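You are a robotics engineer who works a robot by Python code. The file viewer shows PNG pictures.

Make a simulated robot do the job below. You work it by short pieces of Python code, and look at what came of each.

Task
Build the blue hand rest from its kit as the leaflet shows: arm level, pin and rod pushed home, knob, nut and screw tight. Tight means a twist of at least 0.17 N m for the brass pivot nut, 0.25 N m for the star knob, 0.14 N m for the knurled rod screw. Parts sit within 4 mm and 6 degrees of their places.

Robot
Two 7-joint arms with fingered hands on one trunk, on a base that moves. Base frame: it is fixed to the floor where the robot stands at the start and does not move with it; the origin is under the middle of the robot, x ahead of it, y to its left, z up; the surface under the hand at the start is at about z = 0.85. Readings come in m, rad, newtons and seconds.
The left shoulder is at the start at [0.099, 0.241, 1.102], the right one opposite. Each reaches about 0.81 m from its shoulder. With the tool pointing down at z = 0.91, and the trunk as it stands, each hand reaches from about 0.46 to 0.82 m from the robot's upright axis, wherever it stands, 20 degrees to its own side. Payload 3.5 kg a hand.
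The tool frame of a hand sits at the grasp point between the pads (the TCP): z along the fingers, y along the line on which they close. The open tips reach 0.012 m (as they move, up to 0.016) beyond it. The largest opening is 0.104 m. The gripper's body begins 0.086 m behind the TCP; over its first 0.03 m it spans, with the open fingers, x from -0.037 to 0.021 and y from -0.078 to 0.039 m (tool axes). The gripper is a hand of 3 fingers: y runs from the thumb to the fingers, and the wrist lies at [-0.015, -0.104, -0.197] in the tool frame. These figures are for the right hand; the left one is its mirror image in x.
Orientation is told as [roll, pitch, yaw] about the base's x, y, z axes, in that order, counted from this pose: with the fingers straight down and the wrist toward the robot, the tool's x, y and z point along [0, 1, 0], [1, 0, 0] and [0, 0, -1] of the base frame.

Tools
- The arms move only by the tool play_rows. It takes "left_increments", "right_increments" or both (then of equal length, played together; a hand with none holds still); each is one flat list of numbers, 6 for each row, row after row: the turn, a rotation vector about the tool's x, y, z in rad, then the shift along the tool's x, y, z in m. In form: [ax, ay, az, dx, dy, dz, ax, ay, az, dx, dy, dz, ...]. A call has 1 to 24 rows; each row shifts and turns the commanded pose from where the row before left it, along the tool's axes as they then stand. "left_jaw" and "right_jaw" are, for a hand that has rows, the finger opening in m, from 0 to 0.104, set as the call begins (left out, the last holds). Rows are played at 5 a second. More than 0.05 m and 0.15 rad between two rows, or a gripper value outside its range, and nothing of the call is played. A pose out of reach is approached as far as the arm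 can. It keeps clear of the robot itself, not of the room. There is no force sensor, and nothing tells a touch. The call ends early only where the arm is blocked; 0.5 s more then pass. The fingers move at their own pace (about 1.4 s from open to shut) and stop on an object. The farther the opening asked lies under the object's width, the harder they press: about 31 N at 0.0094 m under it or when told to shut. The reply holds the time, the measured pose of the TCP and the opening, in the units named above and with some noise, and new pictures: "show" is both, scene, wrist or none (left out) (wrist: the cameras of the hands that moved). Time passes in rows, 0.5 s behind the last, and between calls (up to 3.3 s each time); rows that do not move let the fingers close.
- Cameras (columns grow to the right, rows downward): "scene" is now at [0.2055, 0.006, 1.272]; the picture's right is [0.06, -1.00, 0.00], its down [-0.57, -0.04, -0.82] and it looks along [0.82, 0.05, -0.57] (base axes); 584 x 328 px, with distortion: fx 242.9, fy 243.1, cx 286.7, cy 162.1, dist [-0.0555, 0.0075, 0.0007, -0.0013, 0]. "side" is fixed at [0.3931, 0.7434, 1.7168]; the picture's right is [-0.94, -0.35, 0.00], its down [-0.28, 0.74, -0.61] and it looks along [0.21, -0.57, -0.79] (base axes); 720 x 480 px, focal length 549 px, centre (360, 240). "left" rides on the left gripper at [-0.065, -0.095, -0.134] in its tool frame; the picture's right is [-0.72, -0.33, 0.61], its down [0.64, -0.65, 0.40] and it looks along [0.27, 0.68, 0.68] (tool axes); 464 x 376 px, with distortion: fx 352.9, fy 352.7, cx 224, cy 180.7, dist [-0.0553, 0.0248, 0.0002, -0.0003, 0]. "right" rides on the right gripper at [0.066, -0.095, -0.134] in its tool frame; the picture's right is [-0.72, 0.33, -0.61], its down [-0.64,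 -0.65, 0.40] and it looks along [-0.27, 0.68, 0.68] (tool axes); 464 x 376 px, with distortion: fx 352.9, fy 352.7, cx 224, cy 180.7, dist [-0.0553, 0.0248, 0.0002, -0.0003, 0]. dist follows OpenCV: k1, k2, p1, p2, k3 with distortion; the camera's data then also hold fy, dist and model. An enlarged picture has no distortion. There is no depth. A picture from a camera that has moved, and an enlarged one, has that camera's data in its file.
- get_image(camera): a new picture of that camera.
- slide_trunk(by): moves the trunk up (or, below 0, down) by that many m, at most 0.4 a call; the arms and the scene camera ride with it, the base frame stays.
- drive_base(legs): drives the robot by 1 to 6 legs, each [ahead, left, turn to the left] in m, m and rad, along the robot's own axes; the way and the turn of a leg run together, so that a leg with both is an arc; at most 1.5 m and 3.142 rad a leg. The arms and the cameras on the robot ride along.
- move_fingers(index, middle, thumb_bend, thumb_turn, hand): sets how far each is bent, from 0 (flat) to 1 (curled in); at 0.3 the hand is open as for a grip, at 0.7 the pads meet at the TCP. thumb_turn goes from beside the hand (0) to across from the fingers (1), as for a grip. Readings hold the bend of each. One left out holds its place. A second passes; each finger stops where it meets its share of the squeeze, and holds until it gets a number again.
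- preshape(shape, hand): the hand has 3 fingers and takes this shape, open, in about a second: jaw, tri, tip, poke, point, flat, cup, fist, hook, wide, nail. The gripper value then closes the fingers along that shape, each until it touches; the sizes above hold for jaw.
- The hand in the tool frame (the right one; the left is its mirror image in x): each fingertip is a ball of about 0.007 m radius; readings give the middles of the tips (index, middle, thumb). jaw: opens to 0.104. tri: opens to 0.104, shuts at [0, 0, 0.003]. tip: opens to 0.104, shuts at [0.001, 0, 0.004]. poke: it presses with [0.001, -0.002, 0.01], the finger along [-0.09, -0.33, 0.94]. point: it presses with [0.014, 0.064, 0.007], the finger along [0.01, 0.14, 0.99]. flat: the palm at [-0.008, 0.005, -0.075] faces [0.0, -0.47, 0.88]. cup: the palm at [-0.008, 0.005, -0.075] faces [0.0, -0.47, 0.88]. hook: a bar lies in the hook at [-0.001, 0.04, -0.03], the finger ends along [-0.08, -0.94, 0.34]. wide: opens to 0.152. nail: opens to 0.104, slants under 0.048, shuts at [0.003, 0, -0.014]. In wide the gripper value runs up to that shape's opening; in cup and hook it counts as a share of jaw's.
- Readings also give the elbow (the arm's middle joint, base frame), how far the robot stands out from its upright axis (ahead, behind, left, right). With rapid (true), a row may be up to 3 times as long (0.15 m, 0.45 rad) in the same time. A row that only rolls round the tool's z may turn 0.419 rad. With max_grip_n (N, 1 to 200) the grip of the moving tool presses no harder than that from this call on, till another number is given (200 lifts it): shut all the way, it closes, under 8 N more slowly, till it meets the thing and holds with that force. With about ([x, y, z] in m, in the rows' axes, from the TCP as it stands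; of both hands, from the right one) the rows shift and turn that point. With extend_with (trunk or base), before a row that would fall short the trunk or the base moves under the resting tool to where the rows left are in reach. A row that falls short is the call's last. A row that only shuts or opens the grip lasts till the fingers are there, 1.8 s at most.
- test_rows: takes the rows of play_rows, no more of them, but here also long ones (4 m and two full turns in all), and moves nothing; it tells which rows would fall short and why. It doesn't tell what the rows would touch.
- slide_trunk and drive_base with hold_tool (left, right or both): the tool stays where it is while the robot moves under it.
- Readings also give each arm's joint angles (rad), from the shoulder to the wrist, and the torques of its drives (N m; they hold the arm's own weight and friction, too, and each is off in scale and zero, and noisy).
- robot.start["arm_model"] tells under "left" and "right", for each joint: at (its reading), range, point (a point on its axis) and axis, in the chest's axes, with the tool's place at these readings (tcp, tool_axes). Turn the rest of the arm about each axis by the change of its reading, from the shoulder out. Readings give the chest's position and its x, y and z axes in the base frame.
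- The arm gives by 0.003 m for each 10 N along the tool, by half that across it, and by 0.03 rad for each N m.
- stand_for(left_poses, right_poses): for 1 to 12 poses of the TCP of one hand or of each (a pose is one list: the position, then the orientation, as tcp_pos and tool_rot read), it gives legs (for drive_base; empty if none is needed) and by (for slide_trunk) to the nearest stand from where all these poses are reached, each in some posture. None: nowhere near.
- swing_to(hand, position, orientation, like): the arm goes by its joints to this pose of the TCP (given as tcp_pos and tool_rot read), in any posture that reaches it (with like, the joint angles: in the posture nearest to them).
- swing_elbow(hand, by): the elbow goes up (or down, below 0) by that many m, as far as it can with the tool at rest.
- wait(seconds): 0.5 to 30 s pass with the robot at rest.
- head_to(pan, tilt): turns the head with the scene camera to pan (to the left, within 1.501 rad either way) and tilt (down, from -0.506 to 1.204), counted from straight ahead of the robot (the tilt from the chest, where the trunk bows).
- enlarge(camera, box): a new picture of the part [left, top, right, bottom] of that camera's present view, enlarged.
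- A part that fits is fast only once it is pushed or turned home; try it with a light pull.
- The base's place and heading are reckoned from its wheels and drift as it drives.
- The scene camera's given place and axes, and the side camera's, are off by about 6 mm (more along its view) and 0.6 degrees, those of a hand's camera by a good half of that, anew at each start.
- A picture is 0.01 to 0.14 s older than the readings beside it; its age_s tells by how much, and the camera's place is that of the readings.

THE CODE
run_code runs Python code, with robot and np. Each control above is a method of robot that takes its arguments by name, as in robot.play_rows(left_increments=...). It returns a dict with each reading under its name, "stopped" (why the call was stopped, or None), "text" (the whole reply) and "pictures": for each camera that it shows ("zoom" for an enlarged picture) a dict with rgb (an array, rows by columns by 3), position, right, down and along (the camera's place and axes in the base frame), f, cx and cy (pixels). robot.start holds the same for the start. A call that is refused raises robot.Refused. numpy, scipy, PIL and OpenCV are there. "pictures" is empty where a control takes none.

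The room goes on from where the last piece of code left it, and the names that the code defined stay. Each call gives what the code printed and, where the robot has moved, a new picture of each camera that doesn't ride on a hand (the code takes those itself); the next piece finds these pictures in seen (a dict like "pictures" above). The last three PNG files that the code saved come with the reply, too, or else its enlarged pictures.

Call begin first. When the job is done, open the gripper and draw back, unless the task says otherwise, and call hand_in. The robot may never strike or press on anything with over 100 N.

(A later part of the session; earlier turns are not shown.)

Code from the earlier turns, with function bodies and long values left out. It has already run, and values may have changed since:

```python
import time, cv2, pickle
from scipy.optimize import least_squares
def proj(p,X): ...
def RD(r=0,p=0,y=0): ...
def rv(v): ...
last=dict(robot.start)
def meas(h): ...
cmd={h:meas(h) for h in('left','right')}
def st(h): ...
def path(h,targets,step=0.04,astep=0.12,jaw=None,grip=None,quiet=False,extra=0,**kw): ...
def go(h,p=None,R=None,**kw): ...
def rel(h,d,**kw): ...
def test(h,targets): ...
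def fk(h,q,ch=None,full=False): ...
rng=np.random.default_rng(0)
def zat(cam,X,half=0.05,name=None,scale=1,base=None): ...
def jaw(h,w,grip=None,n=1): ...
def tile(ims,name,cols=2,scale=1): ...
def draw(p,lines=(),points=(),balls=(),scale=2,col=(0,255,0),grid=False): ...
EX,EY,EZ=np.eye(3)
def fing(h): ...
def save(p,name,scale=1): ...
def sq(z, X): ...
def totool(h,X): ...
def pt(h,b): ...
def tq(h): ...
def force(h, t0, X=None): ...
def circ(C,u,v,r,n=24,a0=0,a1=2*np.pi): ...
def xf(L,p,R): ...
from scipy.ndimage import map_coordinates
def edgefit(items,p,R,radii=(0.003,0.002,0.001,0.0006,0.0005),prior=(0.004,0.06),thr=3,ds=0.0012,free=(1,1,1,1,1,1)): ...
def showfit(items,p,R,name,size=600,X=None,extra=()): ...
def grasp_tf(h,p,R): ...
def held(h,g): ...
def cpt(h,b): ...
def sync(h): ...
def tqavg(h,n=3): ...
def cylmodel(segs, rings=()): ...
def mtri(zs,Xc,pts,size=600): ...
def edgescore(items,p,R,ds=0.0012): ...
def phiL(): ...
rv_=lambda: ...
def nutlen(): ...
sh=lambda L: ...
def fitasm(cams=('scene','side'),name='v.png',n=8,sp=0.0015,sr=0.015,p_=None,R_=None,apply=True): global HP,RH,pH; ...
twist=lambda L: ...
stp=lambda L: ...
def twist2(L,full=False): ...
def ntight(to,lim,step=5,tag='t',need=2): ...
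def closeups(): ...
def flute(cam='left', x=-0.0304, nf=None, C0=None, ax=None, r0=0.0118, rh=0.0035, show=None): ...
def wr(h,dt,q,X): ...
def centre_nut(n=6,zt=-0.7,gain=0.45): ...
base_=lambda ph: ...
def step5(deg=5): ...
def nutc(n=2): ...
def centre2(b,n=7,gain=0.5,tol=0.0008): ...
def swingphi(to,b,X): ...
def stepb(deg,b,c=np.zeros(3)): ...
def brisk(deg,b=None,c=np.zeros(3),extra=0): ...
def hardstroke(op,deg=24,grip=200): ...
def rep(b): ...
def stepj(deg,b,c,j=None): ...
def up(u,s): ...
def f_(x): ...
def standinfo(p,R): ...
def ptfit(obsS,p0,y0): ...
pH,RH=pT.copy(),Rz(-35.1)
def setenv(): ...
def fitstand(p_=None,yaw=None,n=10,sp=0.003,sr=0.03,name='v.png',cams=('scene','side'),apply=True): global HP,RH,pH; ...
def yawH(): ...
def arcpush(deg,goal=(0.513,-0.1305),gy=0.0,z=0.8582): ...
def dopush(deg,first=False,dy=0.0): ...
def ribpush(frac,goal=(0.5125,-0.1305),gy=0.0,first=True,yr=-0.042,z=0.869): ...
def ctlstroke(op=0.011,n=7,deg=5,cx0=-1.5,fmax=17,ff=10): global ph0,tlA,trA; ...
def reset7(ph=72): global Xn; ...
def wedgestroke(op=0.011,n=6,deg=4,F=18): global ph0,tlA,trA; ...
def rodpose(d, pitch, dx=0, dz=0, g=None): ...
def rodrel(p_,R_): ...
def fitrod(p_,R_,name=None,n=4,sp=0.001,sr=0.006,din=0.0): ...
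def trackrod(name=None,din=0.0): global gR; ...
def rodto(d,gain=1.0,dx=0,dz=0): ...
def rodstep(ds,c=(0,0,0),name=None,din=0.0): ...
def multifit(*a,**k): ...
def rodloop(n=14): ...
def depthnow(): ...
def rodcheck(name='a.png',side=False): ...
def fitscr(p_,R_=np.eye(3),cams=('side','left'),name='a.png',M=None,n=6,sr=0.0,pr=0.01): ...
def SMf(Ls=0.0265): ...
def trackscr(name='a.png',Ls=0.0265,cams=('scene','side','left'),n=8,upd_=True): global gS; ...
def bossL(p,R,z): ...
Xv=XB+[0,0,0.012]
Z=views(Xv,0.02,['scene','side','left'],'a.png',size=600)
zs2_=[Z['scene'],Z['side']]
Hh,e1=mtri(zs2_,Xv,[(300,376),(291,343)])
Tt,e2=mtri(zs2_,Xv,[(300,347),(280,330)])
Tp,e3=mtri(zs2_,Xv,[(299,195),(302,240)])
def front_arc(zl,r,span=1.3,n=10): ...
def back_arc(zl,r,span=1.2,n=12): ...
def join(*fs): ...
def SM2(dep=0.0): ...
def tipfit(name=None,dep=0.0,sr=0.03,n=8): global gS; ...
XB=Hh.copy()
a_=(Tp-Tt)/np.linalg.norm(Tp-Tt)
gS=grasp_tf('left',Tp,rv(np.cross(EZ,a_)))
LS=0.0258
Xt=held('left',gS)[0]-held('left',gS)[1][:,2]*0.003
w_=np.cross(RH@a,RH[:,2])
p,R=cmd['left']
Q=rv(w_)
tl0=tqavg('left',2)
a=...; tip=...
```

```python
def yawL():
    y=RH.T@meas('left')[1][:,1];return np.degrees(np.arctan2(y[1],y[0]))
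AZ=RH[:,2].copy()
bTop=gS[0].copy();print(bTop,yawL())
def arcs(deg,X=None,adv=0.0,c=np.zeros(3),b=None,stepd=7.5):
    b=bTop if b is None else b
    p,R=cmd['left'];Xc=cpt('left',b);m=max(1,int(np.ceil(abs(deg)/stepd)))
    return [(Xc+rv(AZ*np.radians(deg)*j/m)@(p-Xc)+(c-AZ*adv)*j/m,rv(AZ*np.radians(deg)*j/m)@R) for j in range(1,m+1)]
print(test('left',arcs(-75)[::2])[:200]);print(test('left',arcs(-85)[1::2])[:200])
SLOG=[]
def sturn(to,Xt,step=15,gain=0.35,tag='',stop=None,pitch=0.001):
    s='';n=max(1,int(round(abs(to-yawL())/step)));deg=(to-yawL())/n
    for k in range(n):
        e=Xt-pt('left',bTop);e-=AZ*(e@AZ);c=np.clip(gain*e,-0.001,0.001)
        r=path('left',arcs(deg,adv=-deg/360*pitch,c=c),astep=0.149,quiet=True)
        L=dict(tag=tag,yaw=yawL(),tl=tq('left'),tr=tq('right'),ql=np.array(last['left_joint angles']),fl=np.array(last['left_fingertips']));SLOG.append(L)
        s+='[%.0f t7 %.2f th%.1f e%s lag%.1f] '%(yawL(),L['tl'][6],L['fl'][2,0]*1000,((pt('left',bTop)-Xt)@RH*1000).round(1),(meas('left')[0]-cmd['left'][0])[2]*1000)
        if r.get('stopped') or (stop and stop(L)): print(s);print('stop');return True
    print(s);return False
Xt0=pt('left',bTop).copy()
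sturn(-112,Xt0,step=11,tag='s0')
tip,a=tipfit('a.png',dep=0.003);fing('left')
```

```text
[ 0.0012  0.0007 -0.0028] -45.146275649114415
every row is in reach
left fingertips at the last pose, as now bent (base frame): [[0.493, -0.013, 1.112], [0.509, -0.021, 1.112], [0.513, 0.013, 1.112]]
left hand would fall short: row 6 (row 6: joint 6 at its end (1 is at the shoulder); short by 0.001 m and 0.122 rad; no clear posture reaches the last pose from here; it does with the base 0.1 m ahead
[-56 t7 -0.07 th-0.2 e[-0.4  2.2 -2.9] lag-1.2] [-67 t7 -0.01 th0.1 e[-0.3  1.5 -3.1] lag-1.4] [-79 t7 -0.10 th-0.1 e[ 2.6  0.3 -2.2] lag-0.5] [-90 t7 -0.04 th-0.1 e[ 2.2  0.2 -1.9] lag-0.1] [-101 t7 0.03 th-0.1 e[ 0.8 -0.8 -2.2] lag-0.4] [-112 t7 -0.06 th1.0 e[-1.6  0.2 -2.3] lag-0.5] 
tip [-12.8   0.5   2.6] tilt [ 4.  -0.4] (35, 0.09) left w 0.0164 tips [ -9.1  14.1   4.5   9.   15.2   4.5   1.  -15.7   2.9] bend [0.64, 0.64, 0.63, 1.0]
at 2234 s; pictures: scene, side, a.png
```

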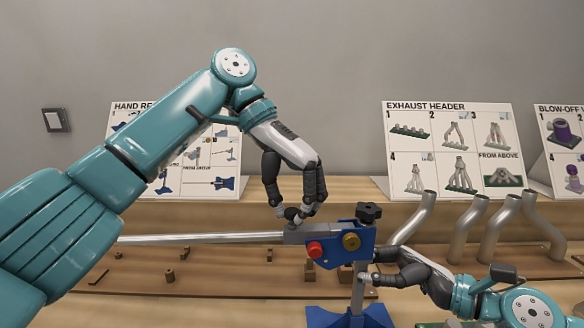

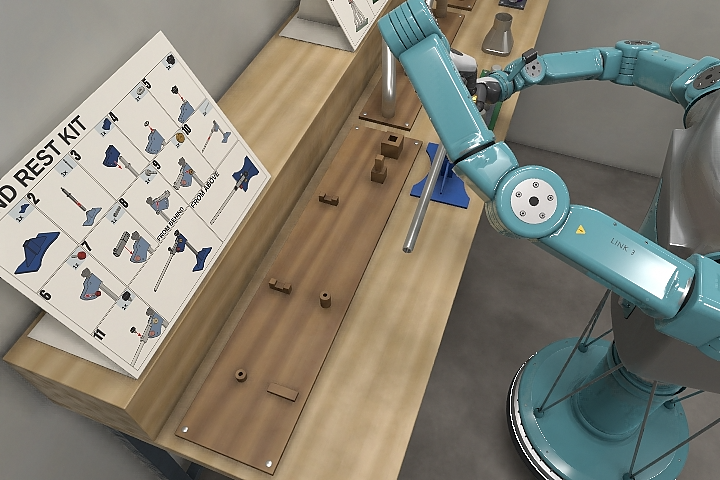

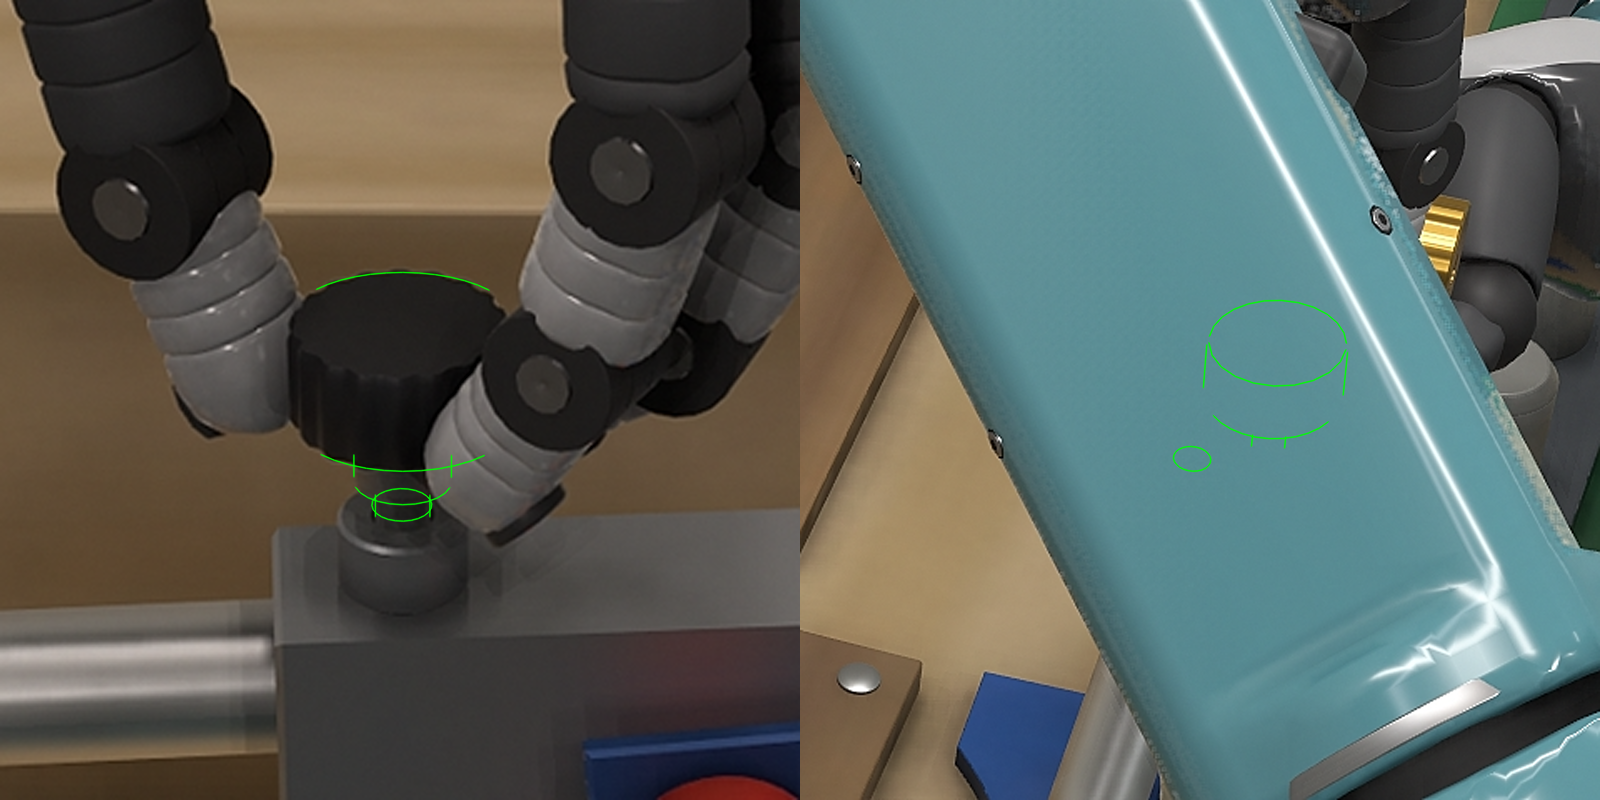

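```python
gS=(bTop.copy(),gS[1])
tl1=tqavg('left',2);o=[]
def snap(): 
    z=zat('scene',XB+[0,0,0.008],0.02);return draw(sq(z,XB+[0,0,0.008]),[circ(XB,RH[:,0],RH[:,1],0.007)],scale=560/z['rgb'].shape[0])
o.append(snap())
for i in range(5):
    rel('left',AZ*0.001,quiet=True,extra=1);F=RH.T@force('left',tl1);print(F.round(1),((pt('left',bTop)-Xt0)@RH*1000).round(1),((meas('left')[0]-cmd['left'][0])*1000).round(1))
    if i in (2,): o.append(snap())
    if F[2]<-4: break
o.append(snap());tile(o,'a.png',3)
```

```text
[ 0.1  0.2 -0.9] [-1.1  0.  -1.9] [-1.7  0.8 -1.1]
[-0.1  0.2 -2.2] [-1.3 -0.9 -1.8] [-1.9 -0.1 -2. ]
[-0.3  0.1 -3. ] [-0.6 -1.1  0.4] [-1.2 -0.3 -0.8]
[ 0.1  0.1 -1.7] [-0.6 -0.5  0.1] [-1.2  0.3 -2.1]
[-0.1  0.1 -2.2] [-2.  -0.1  2. ] [-2.6  0.7 -1.2]
at 2239 s; pictures: scene, side, a.png
```

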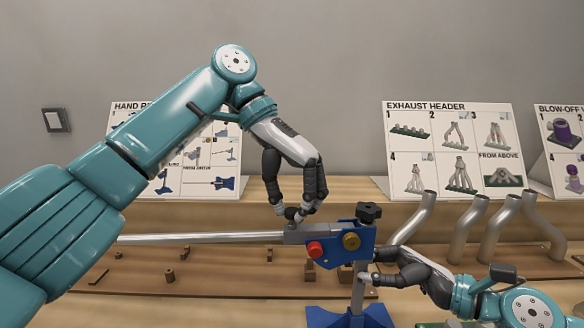

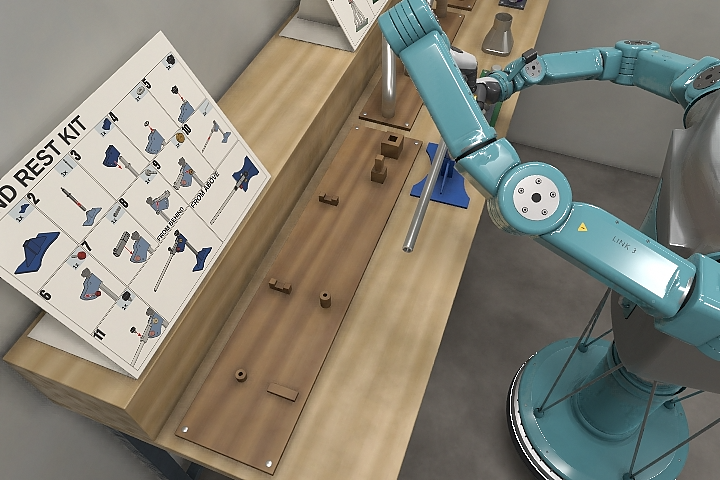

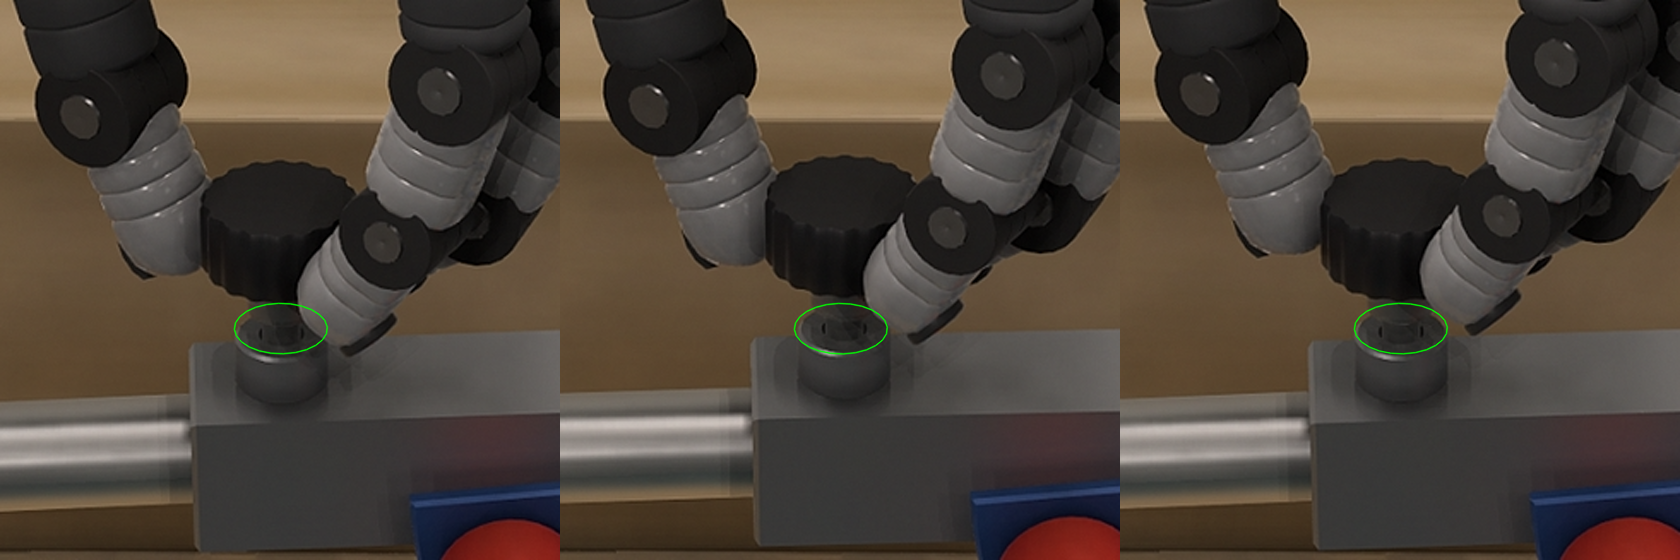

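```python
HS_=0.0228   # height of the screw's top over the boss
bS=np.array([0.0,0.0008,-0.0025])
HEADM=cylmodel([(-0.011,0,0.0117)],[(0,0.0114)])
def scrc(name=None,guess=None):
    p0_=(XB+AZ*HS_) if guess is None else guess;z=zat('left',p0_-AZ*0.004,0.022);best=None
    for k in range(7):
        p1=p0_+np.r_[rng.normal(0,0.0018,2),0]*(k>0)
        p,R,q=edgefit([(z,HEADM)],p1,RH,radii=(0.002,0.001,0.0006),prior=(0.005,0.01),free=(1,1,0,0,0,0));s=edgescore([(z,HEADM)],p,R)
        if best is None or s>best[0]: best=(s,p)
    if name: showfit([(z,HEADM)],best[1],RH,name)
    return best[1]
def sheight(name=None):
    # screw top over the boss, from the scene camera (fingers open)
    z=zat('scene',XB+AZ*0.01,0.022)
    xb,_,qb=edgefit([(z,join(cylmodel([(-0.007,-0.0006,0.007)]),front_arc(-0.008,0.007),front_arc(-0.0003,0.0068,1.0)))],XB,RH,radii=(0.002,0.001,0.0005),prior=(0.003,0.01),free=(1,1,0,0,0,0))
    M=join(back_arc(0,0.0114,1.0),front_arc(-0.011,0.0114,1.0),cylmodel([(-0.010,-0.001,0.0117)]))
    p,_,q=edgefit([(z,M)],xb+AZ*HS_,RH,radii=(0.0015,0.001,0.0005),prior=(0.003,0.01),free=(0,1,1,0,0,0))
    if name: save(draw(sq(z,XB+AZ*0.01),xf(M(p,RH,z),p,RH)+[circ(xb,RH[:,0],RH[:,1],0.007)],scale=2.4),name)
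    return (p-xb)@AZ,((xb-XB)@RH*1000).round(1)
def sback(to,w=0.034):
    jaw('left',w,grip=200);sync('left');y0=yawL();X=XB+AZ*HS_
    tg=[]
    for a_ in np.linspace(y0,to,int(abs(y0-to)/8)+2)[1:]:
        Rt=RH@RD(0,0,a_);tg.append((X-Rt@bS,Rt))
    path('left',tg,astep=0.149,quiet=True,extra=1)
def scentre(n=4,tol=0.0011,b=None):
    b=bS if b is None else b;s=''
    for i in range(n):
        X=scrc();e=totool('left',X)-b;s+=str((e*1000).round(1))+' '
        if np.linalg.norm(e)<tol: break
        rel('left',meas('left')[1]@e*0.5,quiet=True,extra=2)
    print('centre',s,'yaw %.0f'%yawL());return X
def wrz(h,dt,q,X):
    p,R,P,A=fk(h,q,full=True);J=np.hstack([np.cross(A,X-P)@RH,A@RH]);W=1/np.array([0.45,0.45,0.3,0.25,0.1,0.06,0.02])
    M=np.vstack([J*W[:,None],np.diag([1/4]*3+[1/0.04,1/0.04,1/1.0])]);w=np.linalg.lstsq(M,np.r_[dt*W,np.zeros(6)],rcond=None)[0];return np.r_[w[:3],-w[5]]
bTop=bS.copy()
sback(8);print(sheight('b.png'));X=scentre();scrc('a.png');print(((X-XB)@RH*1000).round(1));st('left')
```

```text
(np.float64(0.022559373913284084), array([-1. , -0.3, -0. ]))
centre [ 0.7  0.5 -0.5]  yaw 8
[ 0.2  1.  22.8]
left pos [ 0.5061 -0.0051  1.1177] rpy [-0.7 -0.3 10.7] err mm [-0.2  0.2 -0.5] deg [-0.1 -0.4  0.4] w 0.0324 q [ 2.26  0.14 -1.44  1.47  1.35 -1.76  1.46]
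at 2244 s; pictures: scene, side, b.png, a.png
```

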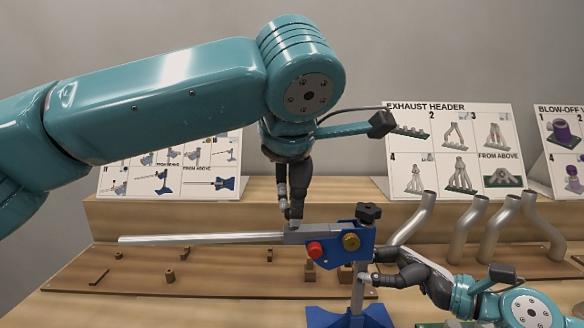

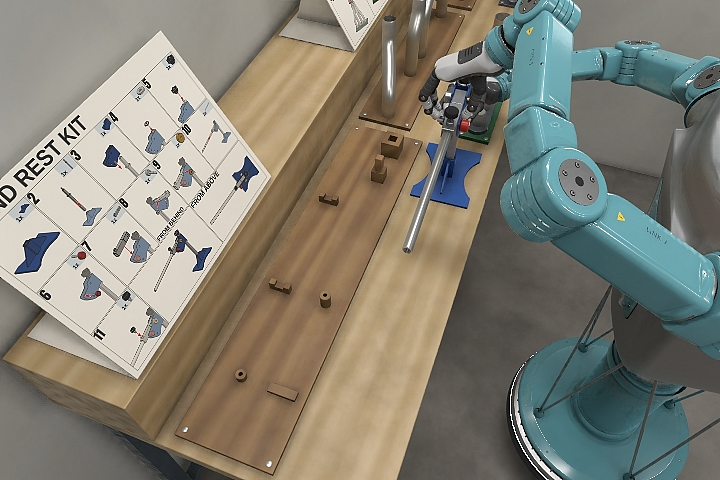

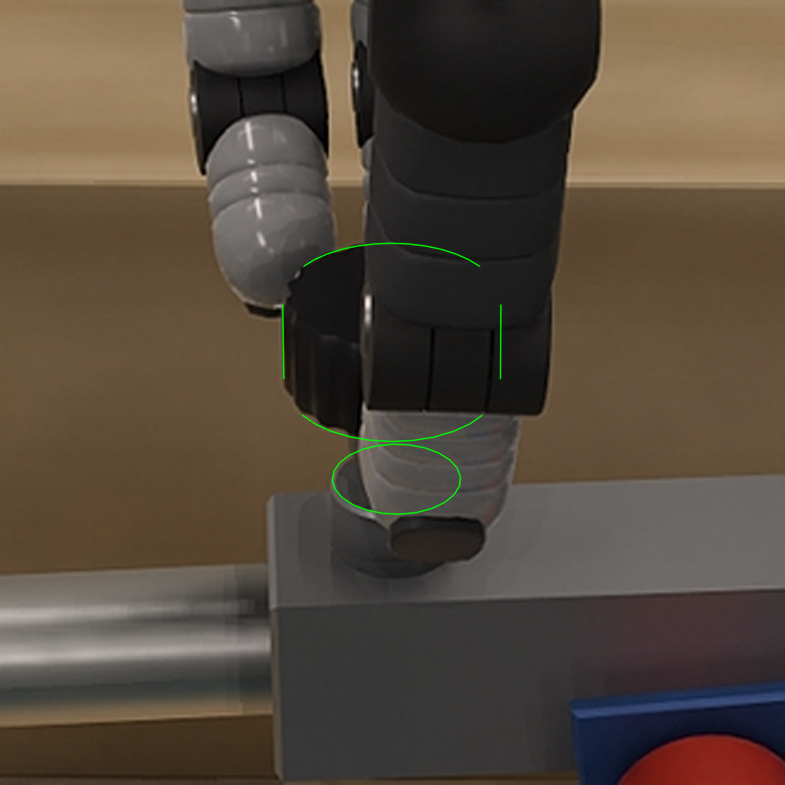

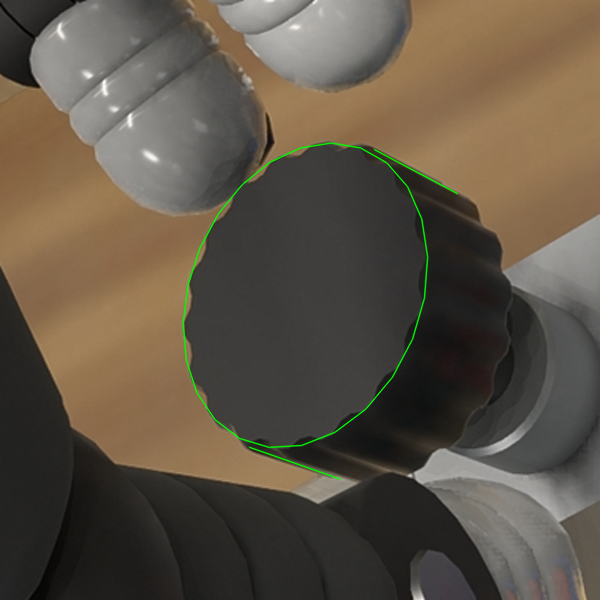

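```python
def scycle(y0=8,y1=-108,op=0.014,tag='',first=False,stop=None):
    global HS_
    if not first:
        sback(y0);scentre()
    jaw('left',op,grip=200);f=np.array(last['left_fingertips'])*1000
    if f[2,1]>-12 or abs(f[2,0])>4: print('odd grip',f);return True
    Xt=pt('left',bTop).copy()
    t=test('left',arcs(y1-yawL(),stepd=15))
    if not t.startswith('every'): print(t[:200]);y1+=15
    st_=sturn(y1,Xt,step=15,tag=tag,stop=stop)
    if st_: return True
    jaw('left',0.034,grip=200);sync('left');h_,sh_=sheight('b.png');print('HEIGHT %.1f'%(h_*1000),'boss',sh_,'q',np.round(last['left_joint angles'],2))
    if abs(h_-HS_)<0.0015: HS_=0.5*(h_+HS_-0.0003)
    return False
stp=lambda L:abs(L['fl'][2,0])>0.0045 or L['fl'][2,1]>-0.011
for k in range(3):
    if scycle(tag='c%d'%k,first=(k==0),stop=stp): break
fing('right')
```

```text
[-6 t7 0.03 th0.0 e[ 0.2 -0.2  0.2] lag-0.5] [-21 t7 0.02 th0.0 e[ 0.1 -0.3  0.2] lag-0.5] [-36 t7 -0.05 th0.0 e[ 0.2 -0.4  0.1] lag-0.6] [-50 t7 -0.01 th0.0 e[ 0.1 -0.1  0.1] lag-0.5] [-65 t7 -0.11 th0.0 e[-0.3 -0.6  1. ] lag0.4] [-79 t7 -0.05 th0.0 e[0.2 0.5 1.3] lag0.8] [-93 t7 0.03 th0.0 e[0.2 0.4 0.6] lag0.1] [-108 t7 0.03 th0.0 e[0.  0.3 0.9] lag0.4] 
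HEIGHT 22.3 boss [ 0.5 -0.2 -0. ] q [ 2.    0.08 -1.04  0.85  1.93 -1.74 -0.88]
centre [-0.9 -0.3 -0.7] [ 1.2  2.3 -0.5] [-0.1  0.5  0.1]  yaw 8
[-6 t7 -0.07 th0.5 e[-1.7 -1.3 -0.3] lag-1.2] [-21 t7 -0.07 th0.1 e[-1.4 -1.2 -0.2] lag-1.0] [-35 t7 -0.04 th0.1 e[ 0.7 -0.2  0.3] lag-0.5] [-50 t7 -0.13 th0.1 e[0.7 0.1 0.1] lag-0.6] [-65 t7 -0.05 th0.1 e[ 0.7 -0.2  0.6] lag-0.1] [-79 t7 -0.06 th0.1 e[ 0.5 -0.2 -0.1] lag-0.7] [-94 t7 -0.05 th0.1 e[ 0.1 -0.1  0. ] lag-0.6] [-108 t7 -0.02 th0.1 e[-0.  -0.2  0. ] lag-0.6] 
HEIGHT 21.9 boss [ 0.3 -0.2 -0. ] q [ 1.99  0.09 -1.04  0.87  1.94 -1.72 -0.87]
centre [-0.7  0.6  0.3]  yaw 8
[-7 t7 -0.01 th0.0 e[ 0.1 -0.   0.1] lag0.0] [-21 t7 -0.07 th0.0 e[ 0.2 -0.2  0.4] lag0.4] [-35 t7 0.01 th0.2 e[ 0.1 -0.2  0.3] lag0.3] [-50 t7 -0.01 th0.2 e[-0.5 -0.3  0.2] lag0.3] [-65 t7 -0.01 th0.2 e[0.2 0.4 0.3] lag0.4] [-79 t7 -0.03 th0.0 e[ 0.4 -0.3 -0.2] lag-0.0] [-93 t7 0.00 th0.7 e[-0.4  0.2 -0.6] lag-0.4] [-108 t7 -0.08 th0.7 e[ 0.1 -1.  -0.4] lag-0.2] 
HEIGHT 21.5 boss [ 0.2 -0.   0. ] q [ 2.    0.08 -1.05  0.85  1.94 -1.74 -0.88]
right w 0.0126 tips [  5.4  11.9   4.4 -11.5  13.    2.6   0.4 -14.    2.4] bend [0.67, 0.66, 0.65, 1.0]
at 2285 s; pictures: scene, side, b.png
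```

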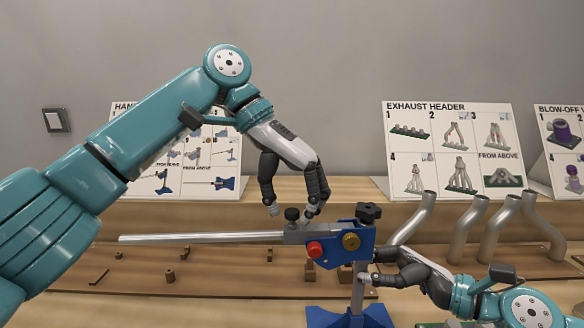

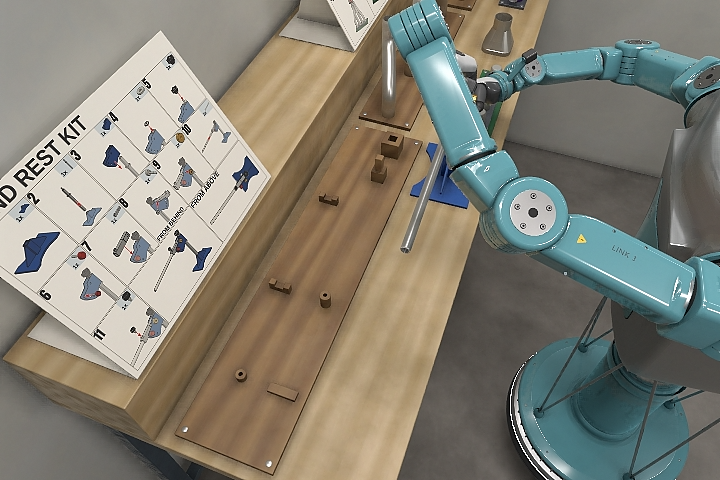

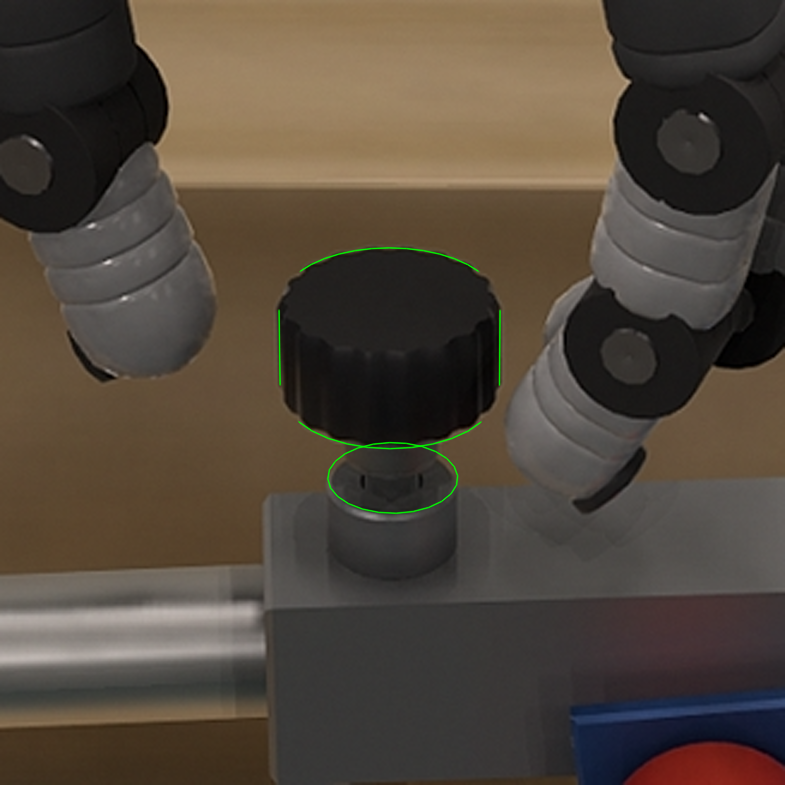

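```python
def mkbase(tags):
    global SB_
    Ls=[L for L in SLOG if L['tag'] in tags];y=np.array([L['yaw'] for L in Ls]);T_=np.array([L['tl'] for L in Ls])
    SB_=[np.polyfit(y,T_[:,j],3 if j<6 else 1) for j in range(7)];print('resid',np.array([np.std(T_[:,j]-np.polyval(SB_[j],y)) for j in range(7)]).round(3))
def sbase(y): return np.array([np.polyval(c,y) for c in SB_])
def stw(L): return wrz('left',L['tl']-sbase(L['yaw']),L['ql'],XB+AZ*0.015)
mkbase(['c0','c1','c2'])
print(np.round([stw(L)[3] for L in SLOG if L['tag'][0]=='c'],2))
def stp(L):
    tw=[stw(l)[3] for l in SLOG[-2:]]
    return abs(L['fl'][2,0])>0.0045 or L['fl'][2,1]>-0.011 or (min(tw)>0.075) or tw[-1]>0.14
for k in range(3,8):
    r_=scycle(tag='c%d'%k,stop=stp);print('twist',np.round([stw(L)[3] for L in SLOG if L['tag']=='c%d'%k],2))
    if r_: break
fing('right')
```

```text
resid [0.403 0.568 0.285 0.259 0.1   0.131 0.043]
[-0.06 -0.03  0.04 -0.    0.07  0.03 -0.07 -0.07  0.03  0.06 -0.02  0.08  0.05  0.04  0.05  0.01 -0.05  0.02 -0.05 -0.03 -0.07 -0.   -0.06  0.03]
centre [-0.2  0.9 -0.1]  yaw 8
[-6 t7 -0.06 th0.6 e[ 0.  -0.1 -0.2] lag-0.3] [-21 t7 -0.04 th0.5 e[-0.5 -0.2 -0.3] lag-0.4] [-35 t7 0.02 th0.5 e[-0.5 -0.5  0. ] lag-0.0] [-50 t7 0.05 th0.2 e[-0.1 -0.2  0. ] lag-0.0] [-64 t7 -0.06 th0.2 e[ 0.3  0.8 -0.6] lag-0.6] [-79 t7 0.04 th-0.5 e[-0.5 -0.4  0.3] lag0.4] [-93 t7 0.02 th0.7 e[-0.4 -0.   0.6] lag0.7] [-108 t7 -0.06 th0.7 e[ 0.5  0.1 -0.9] lag-0.7] 
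HEIGHT 21.3 boss [ 0.9 -0.1  0. ] q [ 2.03  0.09 -1.09  0.86  1.98 -1.71 -0.87]
twist [-0.01  0.04 -0.   -0.06  0.06 -0.05 -0.05  0.02]
centre [0.1 0.5 1.3] [-0.   2.2  0.8] [-0.7 -1.1 -1.1] [-0.6 -1.  -1.1]  yaw 8
[-7 t7 -0.07 th0.0 e[0.  0.2 0.3] lag0.5] [-21 t7 -0.04 th-0.1 e[0.1 0.3 0.3] lag0.5] [-36 t7 -0.04 th-0.1 e[-0.   0.1  0.2] lag0.5] [-51 t7 -0.06 th-0.1 e[0.  1.3 0.5] lag0.8] [-65 t7 -0.01 th-0.1 e[0.2 0.7 0.5] lag0.8] [-79 t7 -0.08 th-0.1 e[-0.2  0.7  0.3] lag0.7] [-94 t7 -0.02 th-0.1 e[-1.   0.6  0.6] lag1.0] [-108 t7 0.06 th-0.1 e[-1.6  0.4  0.9] lag1.4] 
HEIGHT 21.0 boss [ 1.  -0.1 -0. ] q [ 2.05  0.09 -1.09  0.85  2.   -1.72 -0.88]
twist [ 0.06  0.03  0.04  0.06  0.02  0.1   0.01 -0.09]
centre [-0.6 -2.   0.2] [ 0.8 -0.3  0.3]  yaw 8
[-6 t7 -0.03 th0.8 e[ 0.2 -0.5  0. ] lag0.2] [-21 t7 0.05 th-0.1 e[-0.3  0.6  0.9] lag1.1] [-36 t7 0.00 th-0.1 e[-0.8  1.4 -0.4] lag-0.2] [-50 t7 -0.05 th0.0 e[-0.7  1.  -0.2] lag0.1] [-65 t7 -0.01 th0.0 e[ 0.5 -0.8  0.6] lag0.9] [-79 t7 -0.06 th0.0 e[ 0.1 -0.7  0.5] lag0.9] [-94 t7 0.01 th0.0 e[-0.3 -0.5  0.3] lag0.7] [-108 t7 -0.03 th0.0 e[-0.9  0.4 -0.6] lag-0.1] 
HEIGHT 20.7 boss [ 0.8 -0.1 -0. ] q [ 2.04  0.1  -1.11  0.87  2.   -1.7  -0.87]
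twist [ 0.03 -0.07  0.02  0.08  0.05  0.08 -0.05 -0.01]
centre [0.5 0.5 0.4]  yaw 8
[-7 t7 -0.04 th0.0 e[0.  0.3 0.3] lag0.6] [-21 t7 0.04 th-1.8 e[-0.   0.1  0.6] lag0.9] [-36 t7 0.02 th1.6 e[-0.  -0.3  0.6] lag0.9] [-50 t7 -0.10 th1.6 e[-0.  -1.4  0.1] lag0.5] [-65 t7 -0.06 th1.6 e[-0.1 -1.3  0.1] lag0.5] [-79 t7 -0.07 th1.6 e[ 0.  -1.2  0.1] lag0.6] [-94 t7 -0.10 th0.2 e[ 0.6 -0.3  0.2] lag0.7] [-108 t7 -0.08 th0.2 e[ 0.4 -0.   0.1] lag0.7] 
HEIGHT 20.3 boss [0.8 0.1 0. ] q [ 2.03  0.1  -1.1   0.86  2.   -1.71 -0.88]
twist [-0.01 -0.08 -0.05  0.05  0.03  0.05  0.07  0.06]
centre [0.8 2.  2.4] [-0.5 -1.2  0.9] [2.8 1.6 1.2] [-1.5 -1.4 -0.5]  yaw 8
[-7 t7 -0.07 th-0.8 e[ 0.1 -0.   0.2] lag2.6] [-21 t7 -0.08 th-0.8 e[ 1.3 -1.4 -0.7] lag1.8] [-36 t7 -0.07 th-0.8 e[ 0.9 -1.5 -0.5] lag2.0] 
stop
twist [0.02 0.09 0.08]
right w 0.0125 tips [  5.4  12.1   5.  -11.5  13.6   3.1   0.4 -14.    2.4] bend [0.66, 0.66, 0.65, 1.0]
at 2355 s; pictures: scene, side, b.png
```

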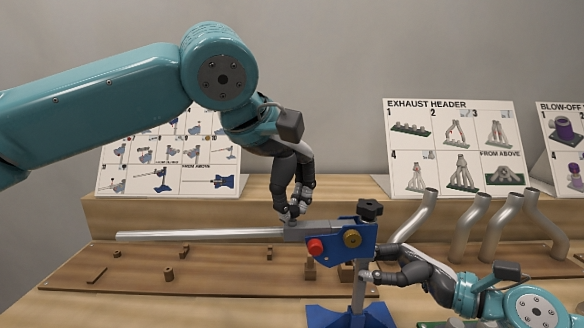

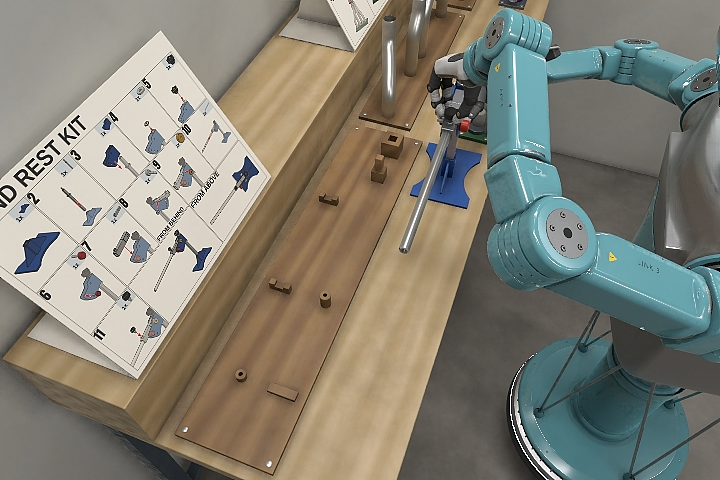

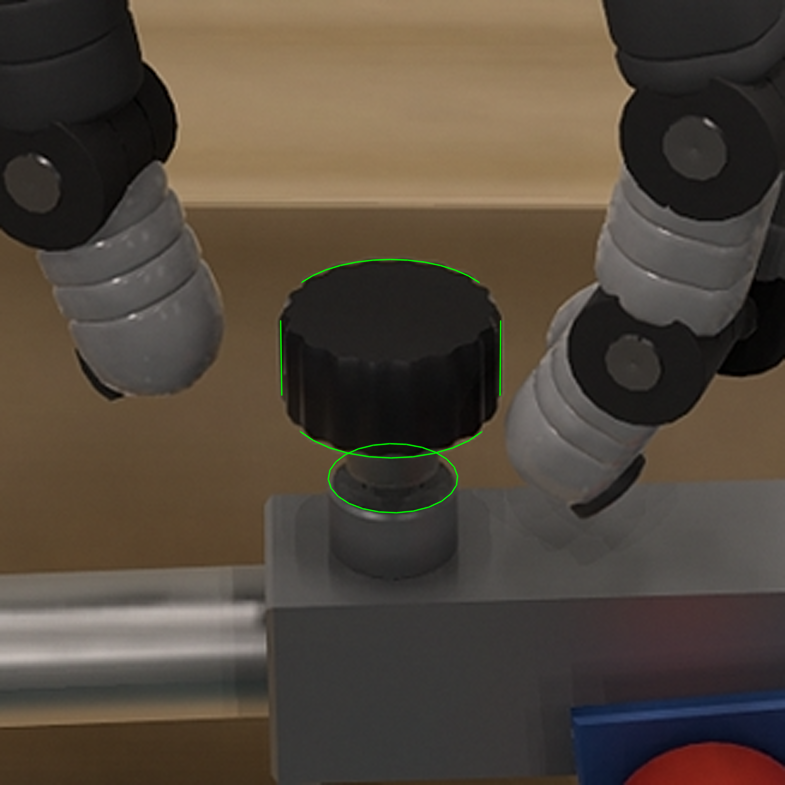

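```python
stp=lambda L:abs(L['fl'][2,0])>0.0045 or L['fl'][2,1]>-0.011
sturn(-108,pt('left',bTop).copy(),tag='c7',stop=stp)
jaw('left',0.034,grip=200);sync('left');h_,sh_=sheight('b.png');print('HEIGHT %.1f'%(h_*1000));HS_=h_
mkbase(['c%d'%k for k in range(8)])
HL=[h_]
for k in range(8,14):
    r_=scycle(tag='c%d'%k,stop=stp);tw=[stw(L)[3] for L in SLOG if L['tag']=='c%d'%k];print('twist',np.round(tw,2))
    if r_: break
    HL.append(sheight()[0])
    if np.mean(tw[-3:])>0.085: print('resistance');break
print(np.round(np.array(HL)*1000,2));fing('right')
```

```text
[-50 t7 -0.02 th0.2 e[-0.5  0.6 -0.7] lag1.4] [-65 t7 -0.04 th0.2 e[-0.3  0.4 -0.4] lag1.7] [-79 t7 -0.09 th0.2 e[-0.5  0.1 -0.7] lag1.4] [-94 t7 -0.06 th0.2 e[-0.3 -0.4 -0.5] lag1.7] [-108 t7 -0.07 th0.2 e[ 0.4 -0.9 -0.3] lag1.9] 
HEIGHT 20.1
resid [0.596 0.578 0.401 0.359 0.131 0.162 0.043]
centre [ 0.7  1.4 -0.6] [-1.1  0.  -0.2] [-1.2 -0.  -0.3] [0.4 0.3 1. ]  yaw 8
[-7 t7 -0.02 th0.3 e[ 0.3 -0.   0. ] lag-0.1] [-21 t7 0.01 th0.6 e[ 0.  -0.3  0.5] lag0.5] [-36 t7 -0.09 th0.1 e[-0.1 -0.3  0.5] lag0.5] [-50 t7 -0.04 th0.1 e[-0.2 -0.   0.4] lag0.4] [-65 t7 -0.02 th-0.5 e[-0.  -0.4  0.6] lag0.7] [-79 t7 -0.05 th0.0 e[-0.3 -0.2  0.3] lag0.4] [-94 t7 -0.09 th-0.5 e[-0.   2.3  1.3] lag1.5] [-108 t7 -0.02 th-0.7 e[-0.2  2.2  1.2] lag1.4] 
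HEIGHT 19.7 boss [ 1.4 -0.   0. ] q [ 2.06  0.1  -1.17  0.84  2.06 -1.69 -0.9 ]
twist [-0.03 -0.09  0.05 -0.03 -0.05 -0.03  0.04 -0.06]
centre [ 2.6  1.2 -2. ] [-1.1  0.4  0.8] [-1.1  0.3  0.7] [ 1.1 -1.9 -0.7]  yaw 8
[-7 t7 -0.02 th-1.2 e[-1.2  1.   0.1] lag-1.3] [-21 t7 -0.11 th-1.2 e[-1.3  0.9  0.1] lag-1.2] [-35 t7 0.00 th-0.2 e[1.4 1.1 1.2] lag-0.1] [-50 t7 -0.03 th-0.2 e[1.  1.2 1.2] lag-0.1] [-65 t7 0.02 th-0.2 e[-1.8 -0.4  1.4] lag0.2] [-79 t7 -0.06 th-0.2 e[-0.2  0.6  0.5] lag-0.7] [-93 t7 0.00 th-0.2 e[-0.4  0.4  0.5] lag-0.6] [-108 t7 -0.11 th-0.2 e[1.  0.  1.6] lag0.5] 
HEIGHT 19.5 boss [ 1.3 -0.2 -0. ] q [ 2.06  0.11 -1.17  0.86  2.05 -1.68 -0.89]
twist [-0.05  0.07 -0.05 -0.02 -0.05  0.04 -0.07  0.06]
centre [-0.1  0.4  0.3]  yaw 8
[-6 t7 0.01 th0.2 e[-1.4  1.  -0.1] lag-0.3] [-21 t7 -0.02 th0.3 e[-1.1  0.7 -0.6] lag-0.8] [-35 t7 0.02 th0.3 e[ 0.8 -0.5 -1.1] lag-1.2] [-50 t7 -0.03 th0.3 e[ 0.8 -0.4 -1.2] lag-1.3] [-65 t7 0.00 th1.1 e[-2.  -0.6 -1. ] lag-1.0] [-79 t7 -0.07 th0.8 e[-0.5 -1.3 -0.5] lag-0.5] [-93 t7 0.00 th0.5 e[-0.4 -0.8 -0.6] lag-0.6] [-108 t7 0.00 th0.2 e[-0.4 -0.2 -0.9] lag-0.8] 
HEIGHT 19.2 boss [ 0.5 -0.   0. ] q [ 2.04  0.11 -1.16  0.87  2.04 -1.68 -0.89]
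twist [-0.06  0.01 -0.05  0.02 -0.04  0.04 -0.06 -0.06]
centre [-0.7  1.1  1.6] [ 0.8  0.2 -1. ] [ 0.7 -0.1 -0.9] [ 2.  -2.3  0.6]  yaw 8
[-7 t7 -0.04 th-1.2 e[0.5 0.4 0.2] lag0.0] [-21 t7 -0.02 th-0.1 e[-0.4 -1.4  0.8] lag0.7] [-35 t7 -0.04 th0.6 e[-0.3 -1.1  0.9] lag0.8] [-50 t7 -0.10 th0.5 e[0.  1.8 0. ] lag-0.0] [-65 t7 -0.12 th0.5 e[0.4 1.6 0. ] lag-0.0] [-79 t7 -0.06 th-0.1 e[ 1.  -0.7 -0.7] lag-0.7] [-93 t7 -0.08 th0.0 e[ 0.6 -1.1 -0.7] lag-0.6] [-108 t7 -0.02 th0.3 e[ 0.1 -0.7 -0.7] lag-0.6] 
HEIGHT 18.9 boss [-1.3  0.6  0. ] q [ 2.06  0.12 -1.17  0.89  2.06 -1.68 -0.88]
twist [ 0.   -0.03 -0.06 -0.    0.04  0.02  0.1   0.1 ]
centre [ 2.9 -0.1  0.4] [ 0.1 -2.   0.4] [ 1.  -0.  -0.1]  yaw 8
[-6 t7 -0.06 th-1.9 e[ 0.2 -0.   1.1] lag1.4] [-21 t7 -0.11 th-2.9 e[ 0.1 -0.2  1.2] lag1.5] [-36 t7 -0.07 th0.6 e[0.3 0.1 0.8] lag1.1] [-50 t7 0.02 th-0.7 e[-0.1 -0.6  1. ] lag1.4] [-65 t7 -0.08 th-1.7 e[ 1.   0.2 -1.6] lag-1.2] [-79 t7 0.00 th0.2 e[-0.2 -0.3  1.2] lag1.7] [-94 t7 -0.08 th-0.9 e[-0.1 -1.3 -0.3] lag0.2] [-108 t7 0.00 th-0.7 e[-0.5 -1.5 -0.7] lag-0.1] 
HEIGHT 18.9 boss [-2.6  0.9  0. ] q [ 2.08  0.13 -1.2   0.88  2.09 -1.67 -0.89]
twist [ 0.04  0.13  0.03 -0.04  0.1   0.07  0.12  0.01]
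centre [ 3.  -3.1  1.3] [ 1.4 -0.9  0.2] [ 1.4 -0.3  0.1] [ 1.7  0.8 -0.5]  yaw 8
[-7 t7 -0.03 th-1.7 e[-1.9 -0.7  0.8] lag0.5] [-21 t7 -0.10 th0.4 e[-0.1  0.9  2. ] lag1.7] [-35 t7 -0.02 th0.4 e[-0.   0.3  2.1] lag1.9] [-50 t7 0.01 th0.4 e[-0.2  0.2  2.1] lag1.9] [-65 t7 -0.03 th0.4 e[ 1.6 -1.8  2.2] lag2.1] [-79 t7 -0.04 th0.3 e[-1.7 -1.   0.7] lag0.6] [-94 t7 -0.13 th0.3 e[-1.9 -1.1  1. ] lag1.0] [-108 t7 -0.03 th-1.0 e[ 0.8 -0.3  2. ] lag2.0] 
HEIGHT 18.8 boss [-2.8  1.3  0. ] q [ 2.08  0.13 -1.21  0.87  2.09 -1.67 -0.89]
twist [ 0.01  0.12  0.01 -0.07  0.03  0.03  0.09  0.04]
[20.07 19.65 19.46 19.15 18.85 18.82 18.84]
right w 0.012 tips [  5.7  12.1   3.7 -11.7  13.2   2.5   0.1 -13.9   4.1] bend [0.67, 0.66, 0.65, 1.0]
at 2465 s; pictures: scene, side, b.png
```

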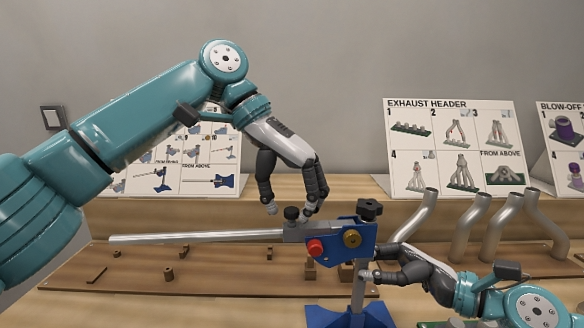

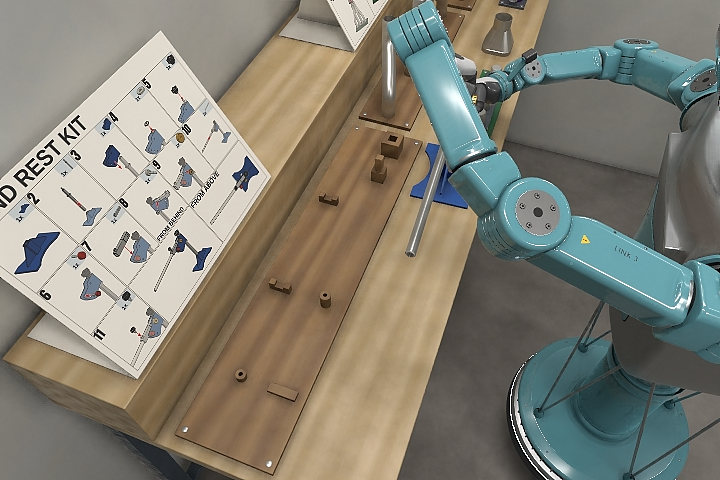

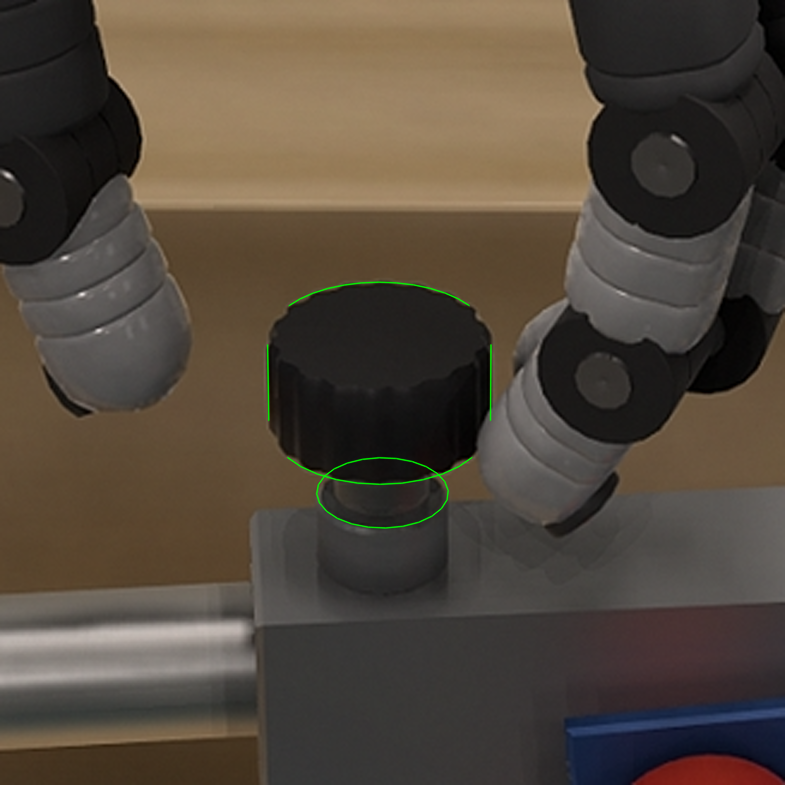

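```python
HS_=0.0188;XB=XB+RH@[-0.0028,0.0013,0]
sback(16)
fitasm(name=None,n=8,sr=0.02);setenv();AZ=RH[:,2].copy();print((XB-pH)@RH);XB=pH+RH@[0,0.116,0.0033]
def sflute(n=1,show=None):
    X=scrc();z=zat('left',X,0.016);im=cv2.GaussianBlur(z['rgb'].astype(np.float32).sum(2),(0,0),0.8)
    v=(z['position']-X)@RH;a0=np.arctan2(v[1],v[0])+np.pi;th=a0+np.radians(np.arange(-85,85,1.0));rs=np.arange(0.0095,0.0135,0.00005)
    W=X+(np.cos(th)[:,None,None]*RH[:,0]+np.sin(th)[:,None,None]*RH[:,1])*rs[None,:,None];u=proj(z,W.reshape(-1,3))
    I=map_coordinates(im,[u[:,1],u[:,0]],order=1).reshape(len(th),-1);d=np.abs(I-I[:,:8].mean(1,keepdims=True));ref_=np.maximum(d[:,-12:].mean(1),1)
    re=rs[np.argmax(d>np.minimum(0.4*ref_,45)[:,None],axis=1)];ok=(ref_>35)&(re>0.0102)&(re<0.0128)
    A=np.c_[np.ones(len(th)),np.cos(th),np.sin(th),np.cos(18*th),np.sin(18*th)][ok]
    if ok.sum()<40: return X,np.nan,0
    s=least_squares(lambda c:(A@c-re[ok]*1000),np.r_[11.4,0,0,0,0],loss='cauchy',f_scale=0.15).x
    if show: save(np.repeat(np.clip(I.T[::-1]/2,0,255).astype(np.uint8)[...,None],3,2),show,6)
    return X,round(float((-np.degrees(np.arctan2(s[4],s[3]))/18)%20),1),round(float(np.hypot(s[3],s[4])),2)
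scentre();print(sflute(show='b.png')[1:],sflute()[1:]);scrc('a.png')
```

```text
head [ 0.5112 -0.1203  1.0954] [-0.41 -0.53  3.5 ] (679, 0.16)
[0.0002 0.1163 0.0033]
centre [ 0.9 -0.8  0.1] [ 0.5 -1.  -0. ] [2. 2. 1.] [-1.9 -3.  -0.8]  yaw 15
(6.3, 0.3) (6.4, 0.3)
at 2472 s; pictures: scene, side, b.png, a.png
```

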